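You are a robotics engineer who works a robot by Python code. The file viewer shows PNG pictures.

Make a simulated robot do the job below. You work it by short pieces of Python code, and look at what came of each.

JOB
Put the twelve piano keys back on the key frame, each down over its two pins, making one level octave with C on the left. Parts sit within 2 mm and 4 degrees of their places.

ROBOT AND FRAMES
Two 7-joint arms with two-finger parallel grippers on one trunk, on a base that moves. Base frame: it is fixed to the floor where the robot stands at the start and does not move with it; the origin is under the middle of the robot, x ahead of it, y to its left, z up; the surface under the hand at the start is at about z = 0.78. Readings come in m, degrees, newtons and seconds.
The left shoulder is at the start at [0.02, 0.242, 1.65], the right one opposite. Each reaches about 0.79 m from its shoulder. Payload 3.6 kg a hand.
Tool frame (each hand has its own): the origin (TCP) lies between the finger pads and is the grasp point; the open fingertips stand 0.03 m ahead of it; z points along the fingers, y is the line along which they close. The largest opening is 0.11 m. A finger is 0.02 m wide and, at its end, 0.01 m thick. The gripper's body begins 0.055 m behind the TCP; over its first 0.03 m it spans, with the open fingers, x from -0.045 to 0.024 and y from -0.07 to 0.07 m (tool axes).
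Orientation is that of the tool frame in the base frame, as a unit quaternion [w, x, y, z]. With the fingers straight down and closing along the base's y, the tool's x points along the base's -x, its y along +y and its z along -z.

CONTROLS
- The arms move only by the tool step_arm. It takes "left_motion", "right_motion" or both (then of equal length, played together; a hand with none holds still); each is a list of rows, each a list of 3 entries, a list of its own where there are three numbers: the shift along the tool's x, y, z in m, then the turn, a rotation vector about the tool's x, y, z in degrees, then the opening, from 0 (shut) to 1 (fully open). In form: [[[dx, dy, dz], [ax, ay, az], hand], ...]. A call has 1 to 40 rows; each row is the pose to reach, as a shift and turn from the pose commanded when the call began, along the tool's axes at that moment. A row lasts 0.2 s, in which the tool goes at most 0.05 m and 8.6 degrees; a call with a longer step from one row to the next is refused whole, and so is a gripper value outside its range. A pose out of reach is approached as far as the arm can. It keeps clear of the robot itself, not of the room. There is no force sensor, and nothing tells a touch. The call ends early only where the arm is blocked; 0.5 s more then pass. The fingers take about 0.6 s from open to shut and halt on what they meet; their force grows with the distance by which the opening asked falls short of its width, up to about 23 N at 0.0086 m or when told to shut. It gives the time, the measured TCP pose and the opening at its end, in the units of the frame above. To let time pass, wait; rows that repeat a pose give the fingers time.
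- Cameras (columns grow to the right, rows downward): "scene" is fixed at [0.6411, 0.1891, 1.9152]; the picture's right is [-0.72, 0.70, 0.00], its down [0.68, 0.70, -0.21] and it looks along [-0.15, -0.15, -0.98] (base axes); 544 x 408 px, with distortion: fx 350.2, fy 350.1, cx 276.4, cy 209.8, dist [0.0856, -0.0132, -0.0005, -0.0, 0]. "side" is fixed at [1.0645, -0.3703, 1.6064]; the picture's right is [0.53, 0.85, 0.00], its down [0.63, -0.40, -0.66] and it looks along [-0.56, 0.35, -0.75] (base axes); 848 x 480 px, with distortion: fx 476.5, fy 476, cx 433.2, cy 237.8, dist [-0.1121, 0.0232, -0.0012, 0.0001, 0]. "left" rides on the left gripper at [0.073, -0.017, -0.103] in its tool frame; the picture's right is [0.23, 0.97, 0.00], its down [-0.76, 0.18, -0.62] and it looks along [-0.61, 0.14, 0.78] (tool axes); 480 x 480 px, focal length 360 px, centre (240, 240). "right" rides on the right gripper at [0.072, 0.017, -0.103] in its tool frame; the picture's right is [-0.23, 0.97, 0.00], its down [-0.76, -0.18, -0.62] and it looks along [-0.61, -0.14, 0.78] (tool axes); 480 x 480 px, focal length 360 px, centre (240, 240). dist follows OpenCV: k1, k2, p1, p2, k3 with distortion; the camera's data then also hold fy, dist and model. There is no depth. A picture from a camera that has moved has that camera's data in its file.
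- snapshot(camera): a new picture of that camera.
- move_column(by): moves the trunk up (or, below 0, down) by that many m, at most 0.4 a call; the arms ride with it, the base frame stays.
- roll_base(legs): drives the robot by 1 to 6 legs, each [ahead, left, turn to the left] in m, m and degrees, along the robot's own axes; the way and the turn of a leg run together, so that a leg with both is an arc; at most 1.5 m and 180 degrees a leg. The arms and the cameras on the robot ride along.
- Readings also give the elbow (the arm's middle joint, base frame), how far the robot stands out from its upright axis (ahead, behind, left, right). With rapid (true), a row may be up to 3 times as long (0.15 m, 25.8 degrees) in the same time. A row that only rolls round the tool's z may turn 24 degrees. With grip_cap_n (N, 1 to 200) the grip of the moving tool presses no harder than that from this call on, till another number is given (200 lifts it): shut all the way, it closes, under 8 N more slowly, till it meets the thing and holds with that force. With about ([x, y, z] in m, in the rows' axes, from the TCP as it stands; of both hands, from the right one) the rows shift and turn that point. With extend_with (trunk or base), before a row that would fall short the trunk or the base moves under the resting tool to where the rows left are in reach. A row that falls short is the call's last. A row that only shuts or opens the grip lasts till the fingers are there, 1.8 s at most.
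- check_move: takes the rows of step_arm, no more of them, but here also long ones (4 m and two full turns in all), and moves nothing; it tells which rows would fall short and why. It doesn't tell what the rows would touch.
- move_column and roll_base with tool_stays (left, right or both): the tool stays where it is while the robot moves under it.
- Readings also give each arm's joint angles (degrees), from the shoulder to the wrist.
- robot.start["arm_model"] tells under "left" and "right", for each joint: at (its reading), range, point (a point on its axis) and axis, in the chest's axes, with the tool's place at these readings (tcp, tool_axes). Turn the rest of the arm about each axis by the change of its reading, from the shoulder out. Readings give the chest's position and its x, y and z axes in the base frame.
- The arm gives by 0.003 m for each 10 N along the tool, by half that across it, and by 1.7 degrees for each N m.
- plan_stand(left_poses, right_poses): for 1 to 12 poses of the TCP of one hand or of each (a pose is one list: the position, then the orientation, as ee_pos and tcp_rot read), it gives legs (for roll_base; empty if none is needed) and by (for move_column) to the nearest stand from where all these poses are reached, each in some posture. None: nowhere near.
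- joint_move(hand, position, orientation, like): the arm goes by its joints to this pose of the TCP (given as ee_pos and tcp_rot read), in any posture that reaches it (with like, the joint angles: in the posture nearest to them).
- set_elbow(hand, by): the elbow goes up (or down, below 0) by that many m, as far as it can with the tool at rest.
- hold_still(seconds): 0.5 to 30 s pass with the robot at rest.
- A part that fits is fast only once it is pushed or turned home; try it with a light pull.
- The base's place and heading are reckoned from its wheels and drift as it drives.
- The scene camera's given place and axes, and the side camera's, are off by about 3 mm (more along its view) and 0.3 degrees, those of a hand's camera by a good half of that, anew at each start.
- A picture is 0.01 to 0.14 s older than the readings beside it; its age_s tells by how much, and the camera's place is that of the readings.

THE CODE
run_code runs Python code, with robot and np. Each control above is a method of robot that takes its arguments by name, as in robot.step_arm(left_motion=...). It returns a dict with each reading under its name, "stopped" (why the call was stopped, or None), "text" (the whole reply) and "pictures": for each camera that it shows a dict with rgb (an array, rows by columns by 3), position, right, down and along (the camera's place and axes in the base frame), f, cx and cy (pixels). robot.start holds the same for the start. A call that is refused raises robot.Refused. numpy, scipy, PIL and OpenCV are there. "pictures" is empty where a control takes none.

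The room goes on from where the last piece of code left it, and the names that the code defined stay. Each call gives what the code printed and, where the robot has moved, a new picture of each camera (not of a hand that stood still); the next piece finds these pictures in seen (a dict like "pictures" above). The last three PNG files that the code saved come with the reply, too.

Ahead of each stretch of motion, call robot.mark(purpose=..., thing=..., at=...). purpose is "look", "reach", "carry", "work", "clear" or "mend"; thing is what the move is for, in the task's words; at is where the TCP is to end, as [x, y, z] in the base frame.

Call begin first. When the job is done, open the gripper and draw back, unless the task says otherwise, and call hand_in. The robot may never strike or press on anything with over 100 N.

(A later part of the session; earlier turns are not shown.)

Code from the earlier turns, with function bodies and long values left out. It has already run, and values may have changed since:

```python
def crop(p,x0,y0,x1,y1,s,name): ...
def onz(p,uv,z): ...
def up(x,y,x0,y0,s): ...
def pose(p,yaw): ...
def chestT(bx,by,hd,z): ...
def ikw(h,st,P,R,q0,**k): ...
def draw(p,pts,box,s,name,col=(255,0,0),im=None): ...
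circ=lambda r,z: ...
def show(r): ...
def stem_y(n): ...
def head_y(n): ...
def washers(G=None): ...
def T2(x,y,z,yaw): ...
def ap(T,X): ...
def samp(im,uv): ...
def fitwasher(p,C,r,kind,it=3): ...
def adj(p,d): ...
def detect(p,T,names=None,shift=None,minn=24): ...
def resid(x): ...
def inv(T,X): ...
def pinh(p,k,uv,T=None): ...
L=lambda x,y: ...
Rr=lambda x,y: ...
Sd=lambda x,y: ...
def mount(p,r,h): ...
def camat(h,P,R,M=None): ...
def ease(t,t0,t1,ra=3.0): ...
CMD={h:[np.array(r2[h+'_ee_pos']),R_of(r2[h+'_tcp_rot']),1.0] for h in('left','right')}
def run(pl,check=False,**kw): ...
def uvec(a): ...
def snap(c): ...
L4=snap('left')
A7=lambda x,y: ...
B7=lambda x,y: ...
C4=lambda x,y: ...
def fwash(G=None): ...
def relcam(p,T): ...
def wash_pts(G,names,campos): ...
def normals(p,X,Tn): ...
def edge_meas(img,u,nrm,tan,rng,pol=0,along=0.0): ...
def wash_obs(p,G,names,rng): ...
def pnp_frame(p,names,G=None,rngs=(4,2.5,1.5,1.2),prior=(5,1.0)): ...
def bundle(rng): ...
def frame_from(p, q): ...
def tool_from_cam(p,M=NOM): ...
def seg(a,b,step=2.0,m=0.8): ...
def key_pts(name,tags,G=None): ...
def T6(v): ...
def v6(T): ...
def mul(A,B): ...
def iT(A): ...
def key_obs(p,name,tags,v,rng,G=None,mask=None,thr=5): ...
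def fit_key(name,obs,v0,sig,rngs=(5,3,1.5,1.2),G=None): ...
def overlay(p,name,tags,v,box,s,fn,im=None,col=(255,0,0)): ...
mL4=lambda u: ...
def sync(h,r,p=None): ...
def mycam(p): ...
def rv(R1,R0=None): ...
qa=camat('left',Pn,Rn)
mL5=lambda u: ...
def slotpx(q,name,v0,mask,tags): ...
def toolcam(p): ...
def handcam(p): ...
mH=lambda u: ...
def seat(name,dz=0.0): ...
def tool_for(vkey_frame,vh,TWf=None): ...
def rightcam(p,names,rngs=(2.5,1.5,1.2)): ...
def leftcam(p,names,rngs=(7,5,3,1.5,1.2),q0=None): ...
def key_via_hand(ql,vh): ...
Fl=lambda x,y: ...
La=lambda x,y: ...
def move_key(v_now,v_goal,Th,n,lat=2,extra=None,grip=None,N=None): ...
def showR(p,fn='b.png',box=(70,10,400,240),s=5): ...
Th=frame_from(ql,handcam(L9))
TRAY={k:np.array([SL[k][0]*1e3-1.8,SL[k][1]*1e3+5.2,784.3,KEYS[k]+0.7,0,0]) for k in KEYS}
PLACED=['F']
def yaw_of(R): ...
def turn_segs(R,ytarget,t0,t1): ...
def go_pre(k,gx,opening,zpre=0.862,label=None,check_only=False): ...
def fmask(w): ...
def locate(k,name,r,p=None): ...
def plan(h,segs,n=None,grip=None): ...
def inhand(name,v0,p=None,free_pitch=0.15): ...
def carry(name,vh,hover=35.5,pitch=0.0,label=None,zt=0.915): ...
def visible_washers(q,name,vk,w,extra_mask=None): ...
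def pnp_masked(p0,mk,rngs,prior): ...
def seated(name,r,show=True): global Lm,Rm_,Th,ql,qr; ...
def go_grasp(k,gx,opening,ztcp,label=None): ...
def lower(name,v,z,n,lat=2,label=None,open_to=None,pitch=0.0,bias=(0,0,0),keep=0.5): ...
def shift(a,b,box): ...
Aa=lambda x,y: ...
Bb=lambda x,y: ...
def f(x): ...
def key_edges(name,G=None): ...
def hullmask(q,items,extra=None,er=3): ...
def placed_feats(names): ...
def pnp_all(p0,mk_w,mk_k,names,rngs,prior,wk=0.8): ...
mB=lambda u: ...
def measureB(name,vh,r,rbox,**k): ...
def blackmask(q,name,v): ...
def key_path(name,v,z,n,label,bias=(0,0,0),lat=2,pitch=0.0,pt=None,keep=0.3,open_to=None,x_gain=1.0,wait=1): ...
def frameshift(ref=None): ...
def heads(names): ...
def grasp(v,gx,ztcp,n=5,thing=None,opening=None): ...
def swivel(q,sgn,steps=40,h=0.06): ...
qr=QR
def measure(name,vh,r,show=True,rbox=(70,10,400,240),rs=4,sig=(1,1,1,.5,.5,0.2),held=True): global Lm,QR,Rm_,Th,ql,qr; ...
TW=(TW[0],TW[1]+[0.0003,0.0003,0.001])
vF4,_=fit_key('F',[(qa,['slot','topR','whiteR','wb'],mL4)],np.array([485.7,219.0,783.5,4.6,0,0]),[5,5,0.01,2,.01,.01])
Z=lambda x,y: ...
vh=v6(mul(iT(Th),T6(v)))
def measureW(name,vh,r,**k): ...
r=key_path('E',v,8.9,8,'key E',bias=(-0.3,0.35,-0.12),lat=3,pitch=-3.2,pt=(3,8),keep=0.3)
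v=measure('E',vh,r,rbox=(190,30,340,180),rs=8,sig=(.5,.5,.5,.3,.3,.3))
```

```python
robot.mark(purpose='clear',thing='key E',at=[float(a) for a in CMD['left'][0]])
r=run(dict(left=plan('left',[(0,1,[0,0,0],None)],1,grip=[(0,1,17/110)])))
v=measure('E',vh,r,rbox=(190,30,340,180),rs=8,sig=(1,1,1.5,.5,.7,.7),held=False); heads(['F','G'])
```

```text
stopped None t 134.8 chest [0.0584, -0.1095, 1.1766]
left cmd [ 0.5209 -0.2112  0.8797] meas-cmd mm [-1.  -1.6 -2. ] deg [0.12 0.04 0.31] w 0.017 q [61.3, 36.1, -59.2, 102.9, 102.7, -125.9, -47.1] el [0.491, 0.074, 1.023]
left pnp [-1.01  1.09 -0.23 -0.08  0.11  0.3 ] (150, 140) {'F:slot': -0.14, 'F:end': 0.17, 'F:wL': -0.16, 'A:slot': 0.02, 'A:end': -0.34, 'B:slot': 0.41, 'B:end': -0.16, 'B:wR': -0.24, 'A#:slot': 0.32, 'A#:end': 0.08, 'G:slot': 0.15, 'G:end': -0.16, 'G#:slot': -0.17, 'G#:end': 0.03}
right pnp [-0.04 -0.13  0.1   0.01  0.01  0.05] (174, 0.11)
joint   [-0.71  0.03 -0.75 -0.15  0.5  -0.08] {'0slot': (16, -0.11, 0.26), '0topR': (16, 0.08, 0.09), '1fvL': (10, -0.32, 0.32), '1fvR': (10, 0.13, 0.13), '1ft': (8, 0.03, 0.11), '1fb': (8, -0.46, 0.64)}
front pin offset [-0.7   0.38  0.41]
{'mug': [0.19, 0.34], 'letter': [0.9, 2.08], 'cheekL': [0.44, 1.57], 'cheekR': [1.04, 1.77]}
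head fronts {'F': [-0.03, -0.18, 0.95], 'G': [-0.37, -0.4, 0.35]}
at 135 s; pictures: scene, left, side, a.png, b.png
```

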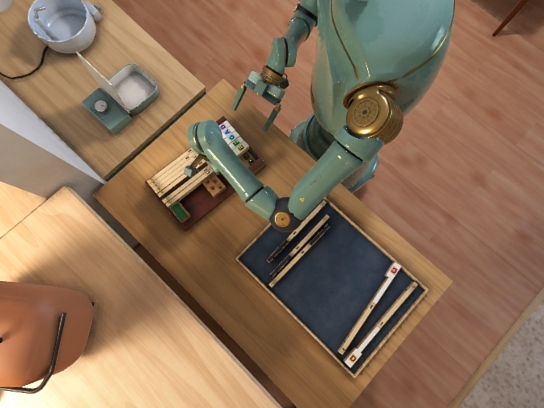

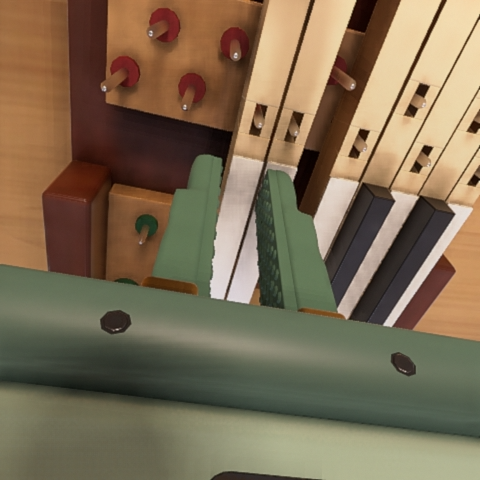

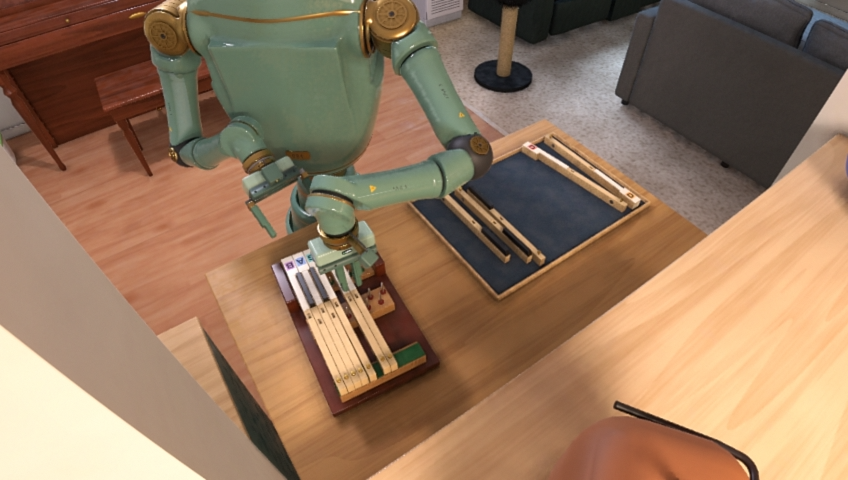

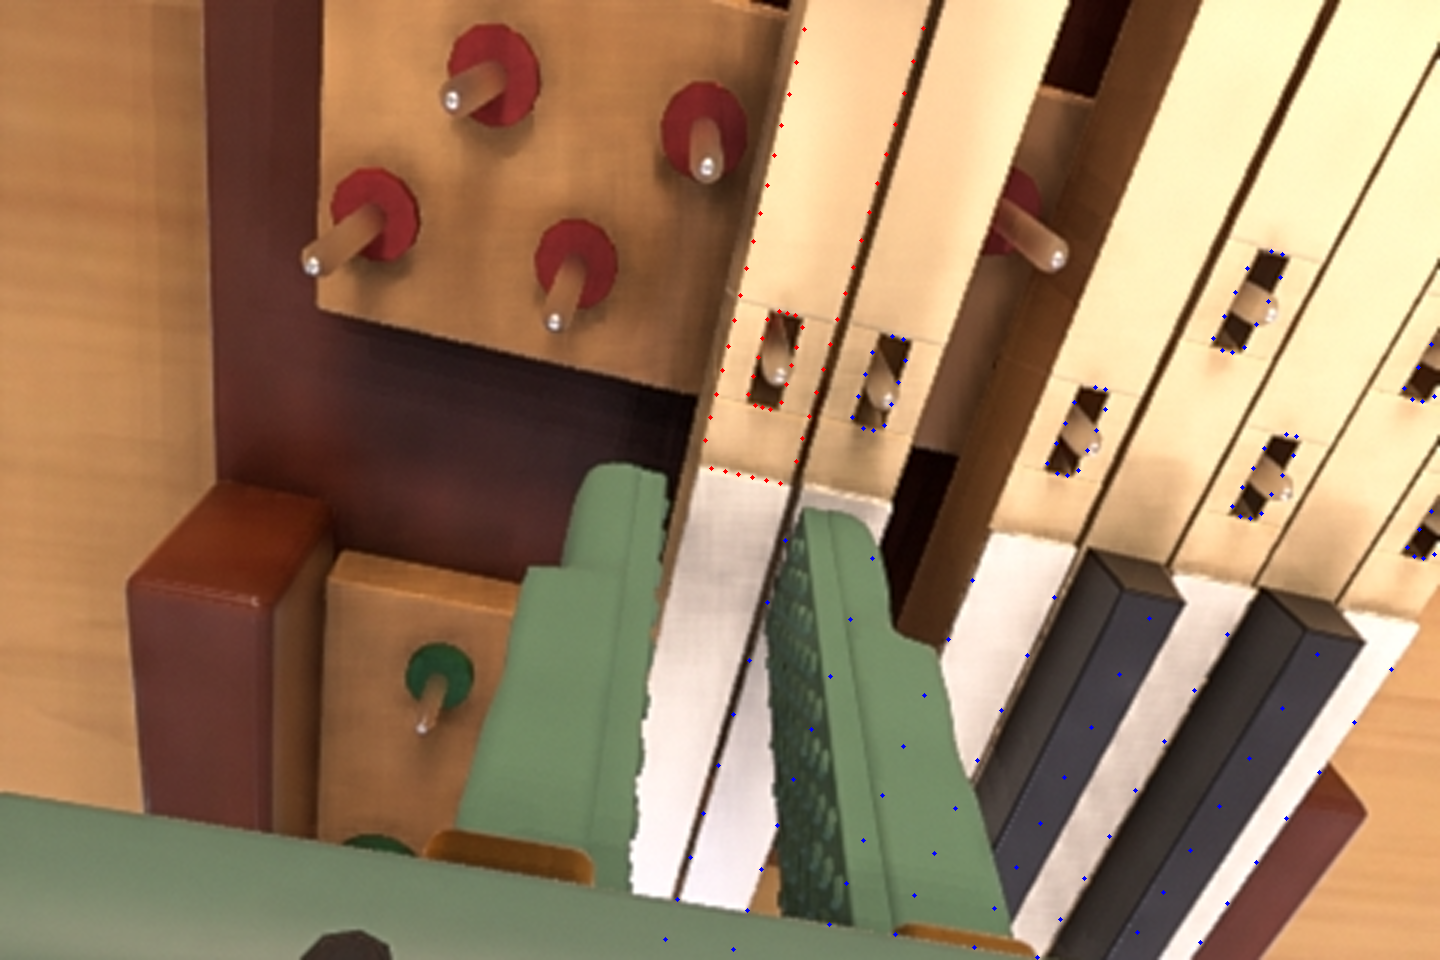

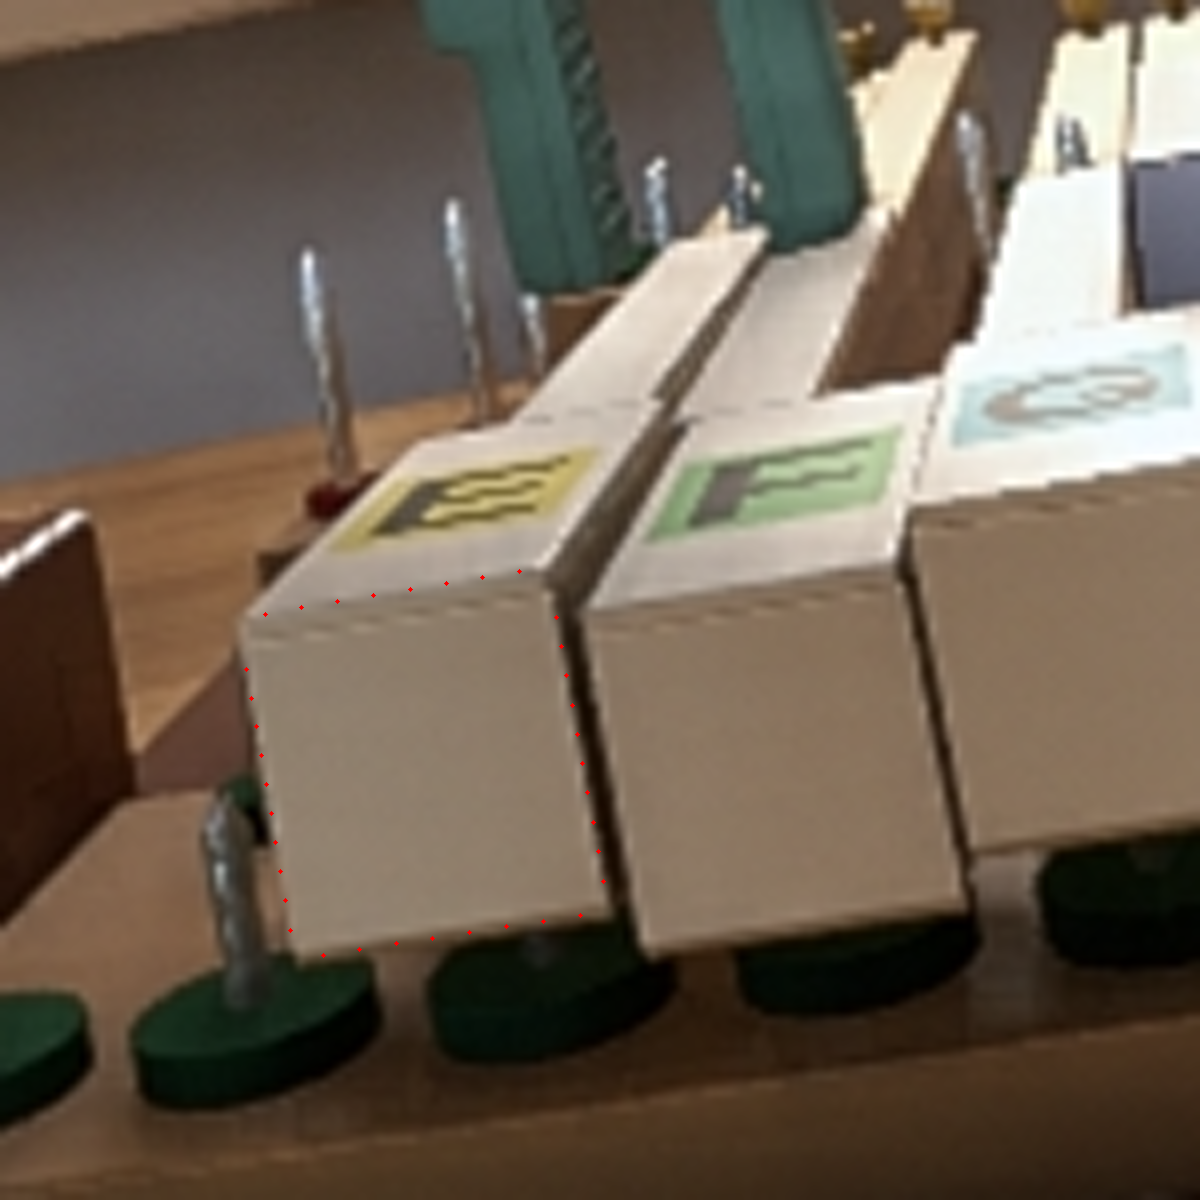

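```python
PLACED.append('E'); QR=qr
TRAY['D'][:2]+=1.2*uvec(TRAY['D'][3])[:2]; TRAY['D'][1]-=0.6
TW=(TW[0],TW[1]+[0.0008,0.0004,0.0])
r=go_grasp('D',-26,27,0.8272)
if r:
    Lg=snap('left'); vh=inhand('D',[26,0,-42.9,0,0,0],Lg)
    Rm_=snap('right'); q1=dict(QR); q1['rgb']=Rm_['rgb']; qr,d,st=pnp_masked(q1,hullmask(q1,[(n,seat(n),False) for n in PLACED],er=5),(3,2,1.5,1.2),(1.0,0.08)); heads(['E','F','G','A','B'])
    showR(Rm_,'c.png',s=4)
    if 0.010<r['left_width']<0.014 and abs(vh[1])<1:
        r=carry('D',vh,hover=36.5,pitch=-1.0,zt=0.922)
        if r: v=measure('D',vh,r)
```

```text
every row is in reach
stopped None t 142.5 chest [0.0585, -0.1092, 1.1764]
left cmd [0.5072 0.4878 0.8272] meas-cmd mm [-1.6 -1.5 -0.6] deg [ 0.23  0.01 -0.04] w 0.0122 q [63.4, 111.0, -117.1, 69.8, 148.5, -50.1, -13.0] el [0.3326, 0.3622, 1.2161]
in hand [ 27.1508   0.0828 -42.8991  -0.2008  -0.0523  -0.0002] {'0slot': (13, -0.02, 0.09), '0topL': (15, -0.38, 0.38), '0topR': (15, 0.24, 0.24), '0wb': (6, -0.01, 0.05)}
head fronts {'E': [-0.23, 0.52, 0.44], 'F': [-0.06, -0.33, 0.61], 'G': [-0.35, -0.45, 0.33], 'A': [-0.23, -0.57, 0.24], 'B': [-0.16, -0.47, 0.26]}
every row is in reach
stopped None t 149.0 chest [0.0589, -0.1109, 1.1764]
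left cmd [ 0.5224 -0.1843  0.9038] meas-cmd mm [-0.1 -1.6 -3.4] deg [-0.13  0.16  0.1 ] w 0.0122 q [63.2, 41.3, -58.0, 106.7, 111.4, -128.6, -45.5] el [0.4975, 0.0994, 1.0395]
left pnp [ 0.31  1.08 -0.78 -0.11 -0.02  0.18] (64, 161) {'F:slot': -0.01, 'F:end': 0.71, 'F:wL': -0.22, 'F:wR': -0.51, 'A:slot': 0.1, 'A:end': -0.19, 'B:wR': -0.0, 'G:slot': 0.13, 'G:end': -0.04, 'G:wL': -0.12, 'G#:slot': -0.09, 'G#:end': 0.07, 'E:slot': 0.13, 'E:end': -0.26, 'E:wR': -0.13}
right pnp [ 0.07 -0.08  0.06  0.01  0.01 -0.01] (176, 0.1)
by hand [ 0.4   0.66 35.74  0.19 -1.02 -0.11]
joint   [-0.41  0.7  35.87  0.08 -0.53 -0.03] {'0slot': (16, -0.05, 0.18), '0topR': (15, 0.02, 0.15), '1fvL': (10, -0.93, 0.93), '1fvR': (10, 0.2, 0.2), '1ft': (8, -0.27, 0.42), '1fb': (8, 0.14, 0.14)}
front pin offset [-0.4   0.52 34.63]
{'mug': [0.31, 0.32], 'letter': [1.01, 1.97], 'cheekL': [0.56, 1.49], 'cheekR': [1.18, 1.63]}
at 149 s; pictures: scene, left, side, c.png, a.png, b.png
```

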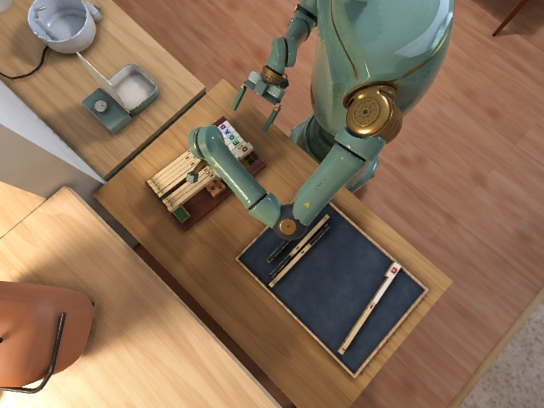

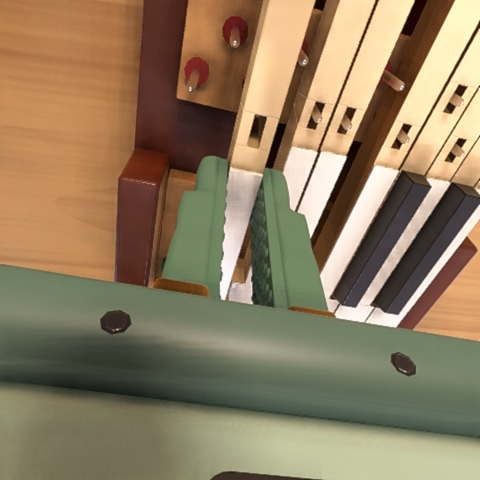

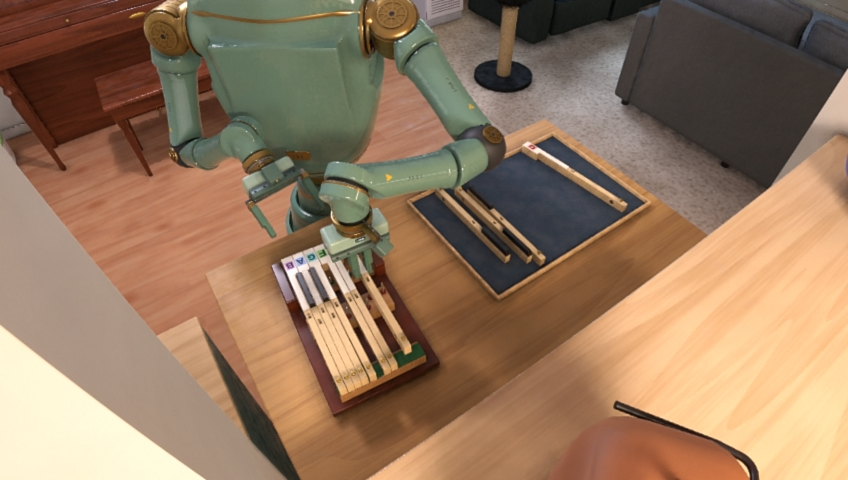

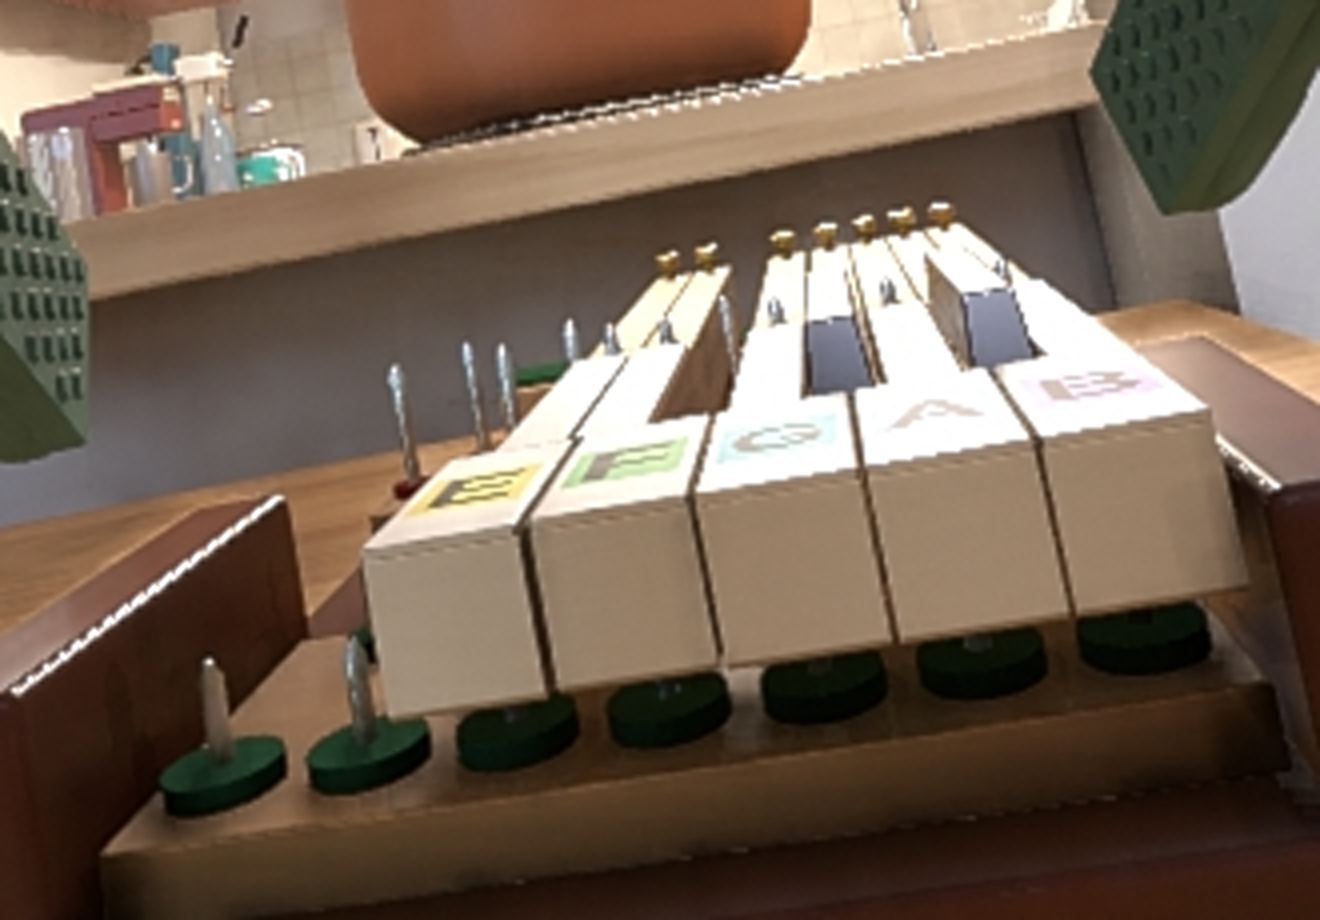

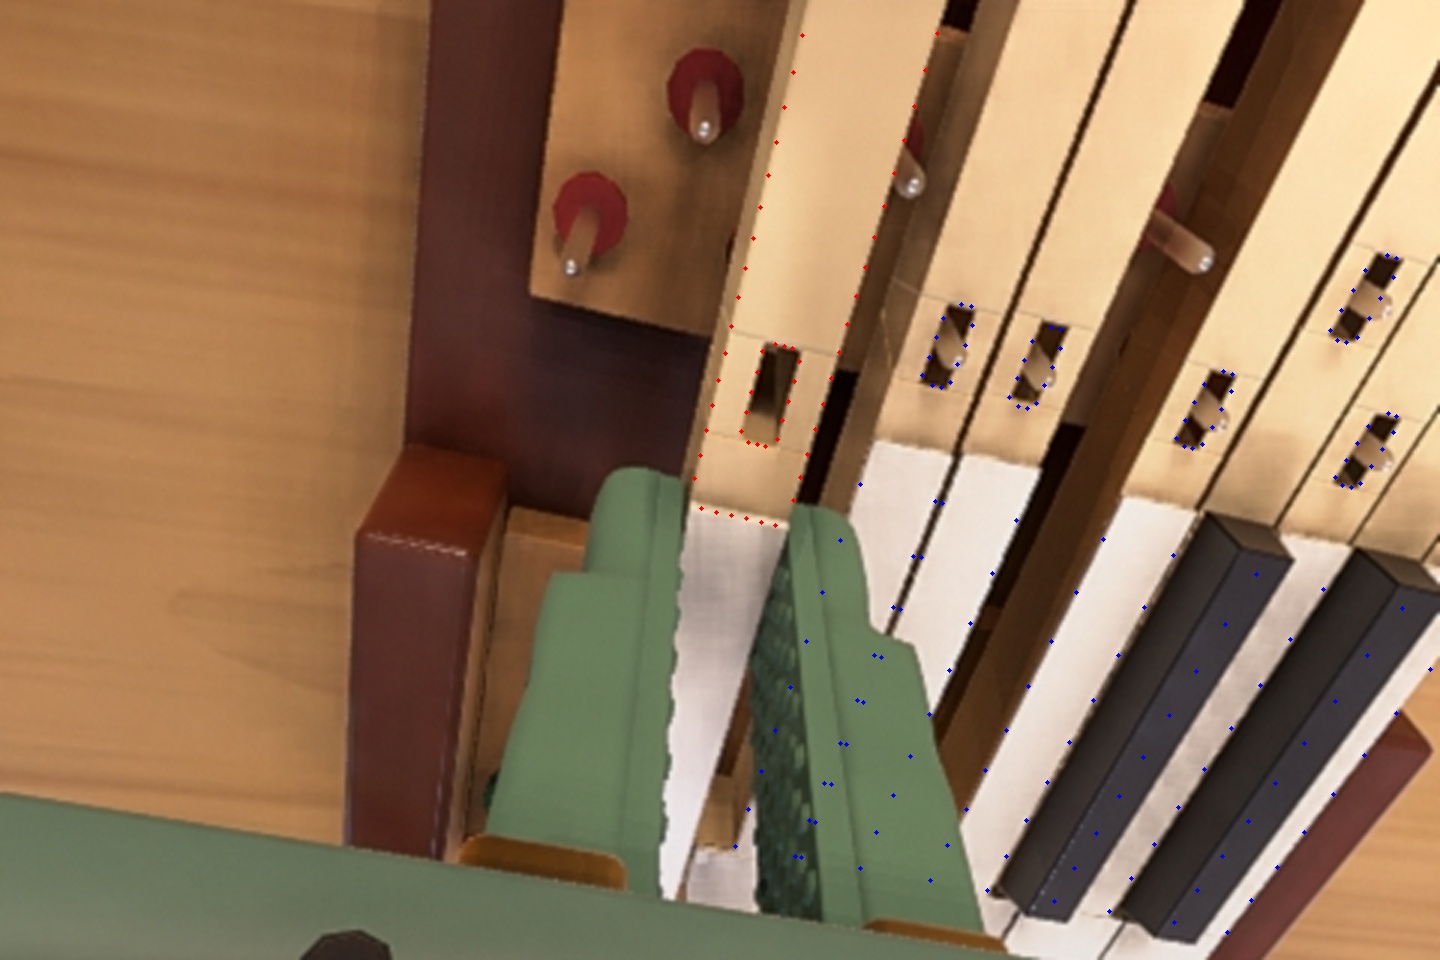

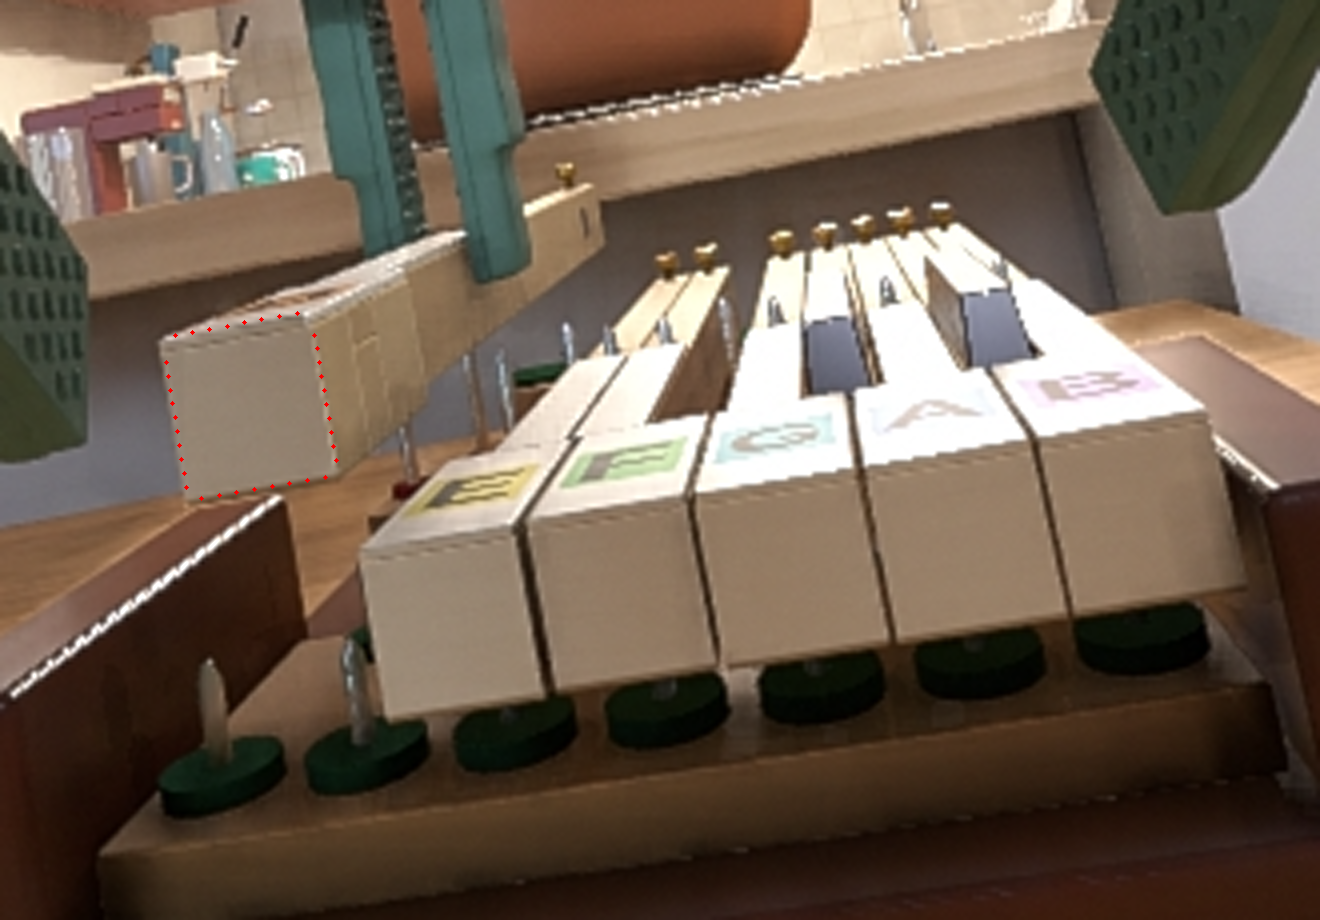

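```python
import inspect
vh=v6(mul(iT(Th),T6(v))); r=key_path('D',v,27,4,'key D',bias=(0,0.25,-0.15),pitch=-0.8,keep=0.5); v=measure('D',vh,r)
```

```text
change [ 0.41 -0.45 -8.87 -0.23 -0.27  0.02]
stopped None t 150.2 chest [0.0582, -0.1098, 1.1764]
left cmd [ 0.5226 -0.1847  0.8948] meas-cmd mm [-0.6 -3.8 -2.4] deg [0.21 0.08 0.33] w 0.0122 q [61.0, 40.2, -56.7, 105.9, 109.5, -129.3, -46.0] el [0.4944, 0.096, 1.0333]
left pnp [ 0.32  0.59 -1.02  0.25  0.06  0.39] (56, 157) {'F:slot': -0.06, 'F:end': 0.73, 'F:wL': -0.26, 'F:wR': -0.51, 'A:slot': 0.1, 'A:end': -0.29, 'B:wR': 0.0, 'G:slot': 0.25, 'G:end': -0.11, 'G:wL': -0.06, 'G#:slot': -0.05, 'G#:end': 0.02, 'E:slot': 0.24, 'E:end': -0.3, 'E:wR': -0.11}
right pnp [ 0.08  0.04 -0.03  0.01  0.03 -0.03] (160, 0.1)
by hand [-0.14  0.55 26.72  0.05 -0.72  0.35]
joint   [-0.49  0.38 25.78  0.02 -0.59  0.25] {'0slot': (16, -0.1, 0.16), '0topR': (15, 0.08, 0.1), '1fvL': (10, -0.53, 0.53), '1fvR': (10, 0.27, 0.27), '1ft': (8, 0.06, 0.24), '1fb': (8, -0.1, 0.45)}
front pin offset [-0.48  0.34 24.4 ]
{'mug': [0.33, 0.45], 'letter': [1.13, 2.31], 'cheekL': [0.98, 1.46], 'cheekR': [1.31, 1.96]}
at 150 s; pictures: scene, left, side, a.png, b.png
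```

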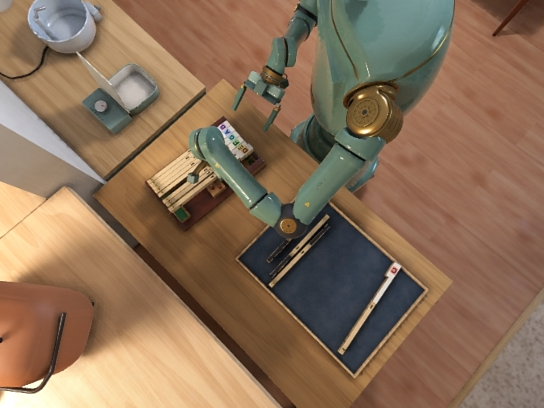

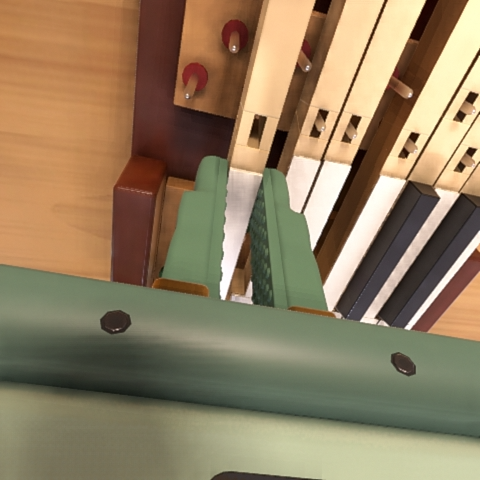

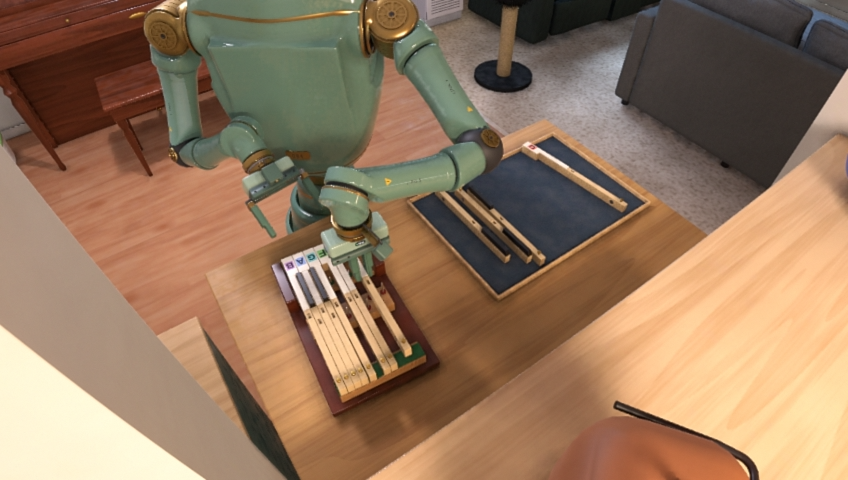

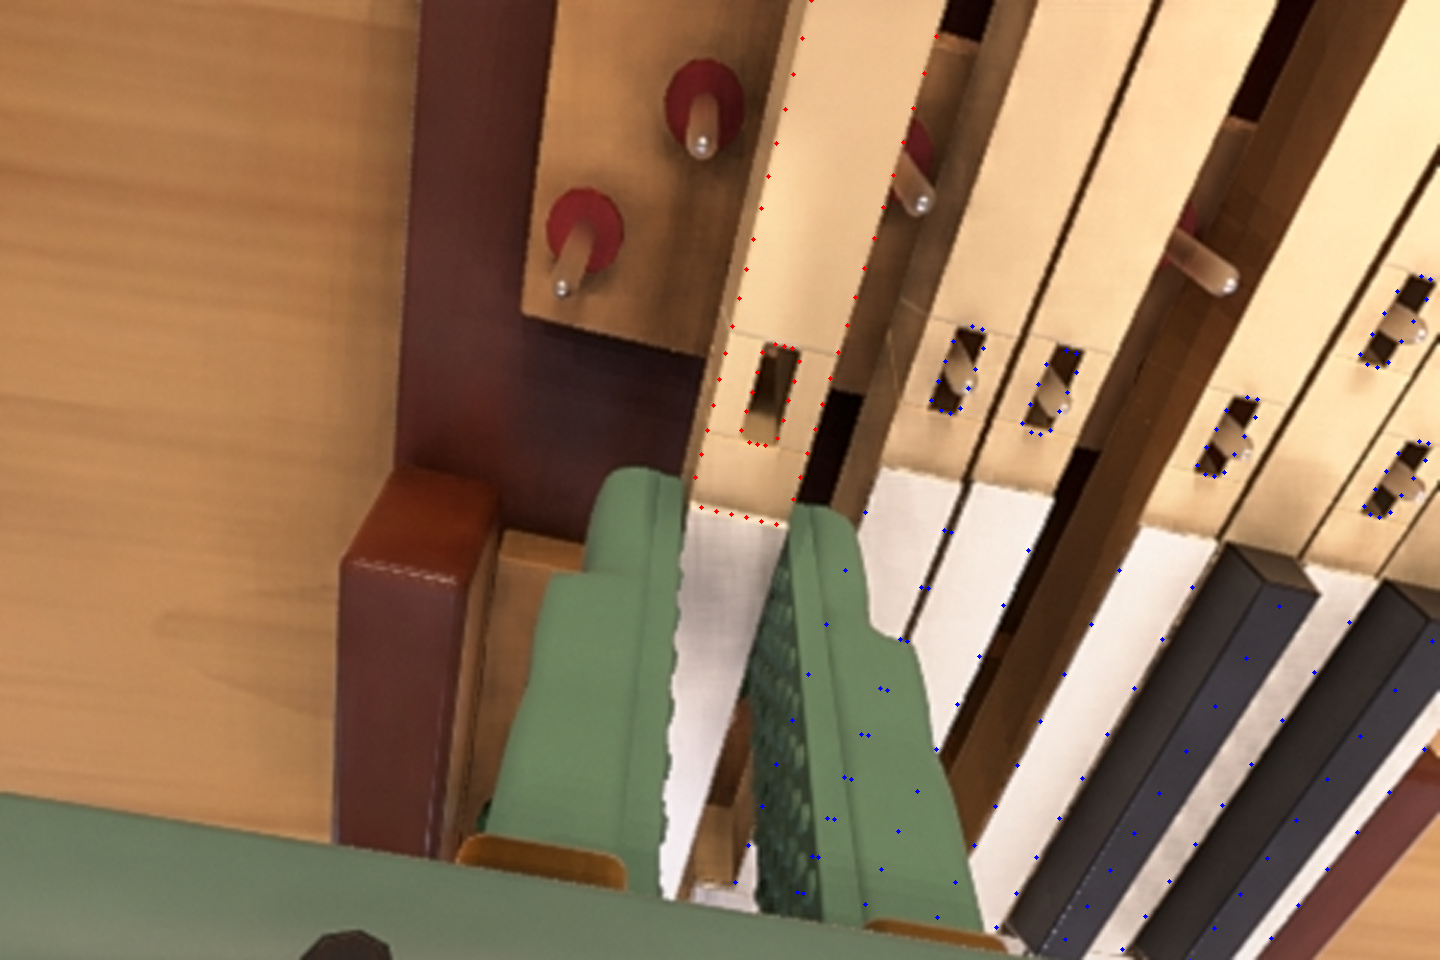

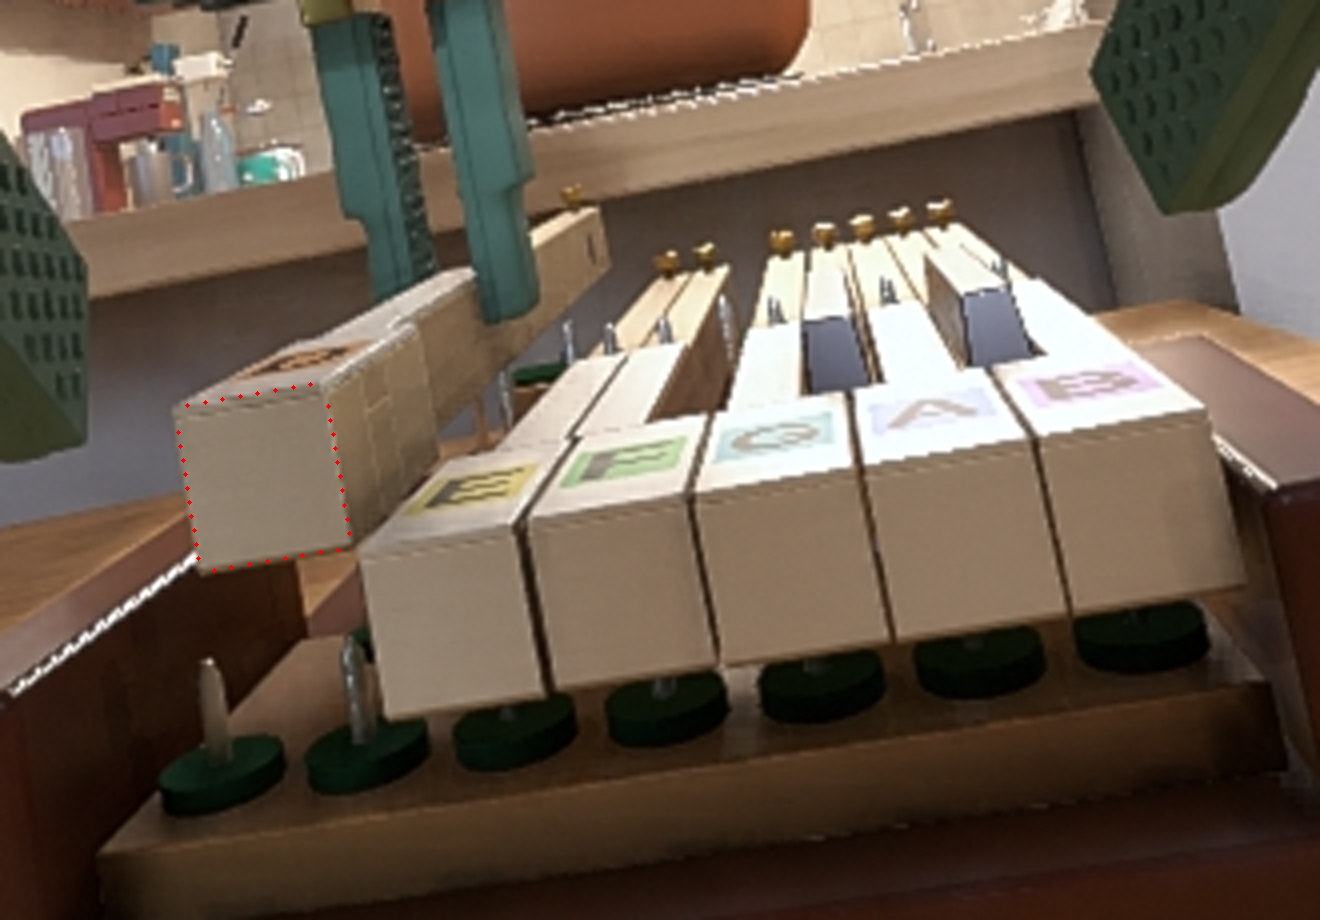

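```python
r=key_path('D',v,0.8,8,'key D',bias=(0,0.3,-0.12),lat=3,pt=(4,8),keep=0.5,open_to=15.8,x_gain=0.8); v=measure('D',vh,r,held=False,sig=(1,1,1,.5,.5,.5))
heads(['D','E','F','G','A','B'])
```

```text
change [  0.39  -0.08 -24.98  -0.14   0.59  -0.13]
stopped None t 152.7 chest [0.0582, -0.1097, 1.1764]
left cmd [ 0.5235 -0.1848  0.8701] meas-cmd mm [ 0.6 -1.1 -3.3] deg [-0.03  0.06  0.01] w 0.0159 q [57.2, 39.3, -55.4, 104.0, 104.4, -126.0, -50.7] el [0.4856, 0.0983, 1.0156]
left pnp [ 0.69  1.76 -1.09 -0.29  0.25  0.12] (69, 92) {'F:slot': 0.06, 'F:end': 0.69, 'F:wR': -0.45, 'G:slot': 0.32, 'G:end': -0.11, 'G:wL': -0.15, 'E:slot': -0.13, 'E:end': -0.3}
right pnp [ 0.    0.11  0.03  0.02  0.01 -0.02] (139, 0.1)
joint   [ 0.03  0.03  0.07  0.03  0.1  -0.02] {'0slot': (16, -0.21, 0.31), '0topR': (15, 0.11, 0.16), '1fvL': (10, -0.2, 0.2), '1fvR': (10, 0.79, 0.79), '1ft': (8, 0.45, 0.66), '1fb': (8, -0.06, 0.43)}
front pin offset [ 0.03 -0.04  0.31]
{'mug': [-0.51, 0.05], 'letter': [0.8, 2.12], 'cheekL': [2.99, -0.15], 'cheekR': [0.88, 1.74]}
head fronts {'D': [-0.24, -0.56, 0.45], 'E': [-0.35, 0.09, 0.61], 'F': [-0.1, -0.3, 0.63], 'G': [-0.36, -0.43, 0.34], 'A': [-0.28, -0.59, 0.27], 'B': [-0.19, -0.5, 0.33]}
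at 153 s; pictures: scene, left, side, a.png, b.png
```

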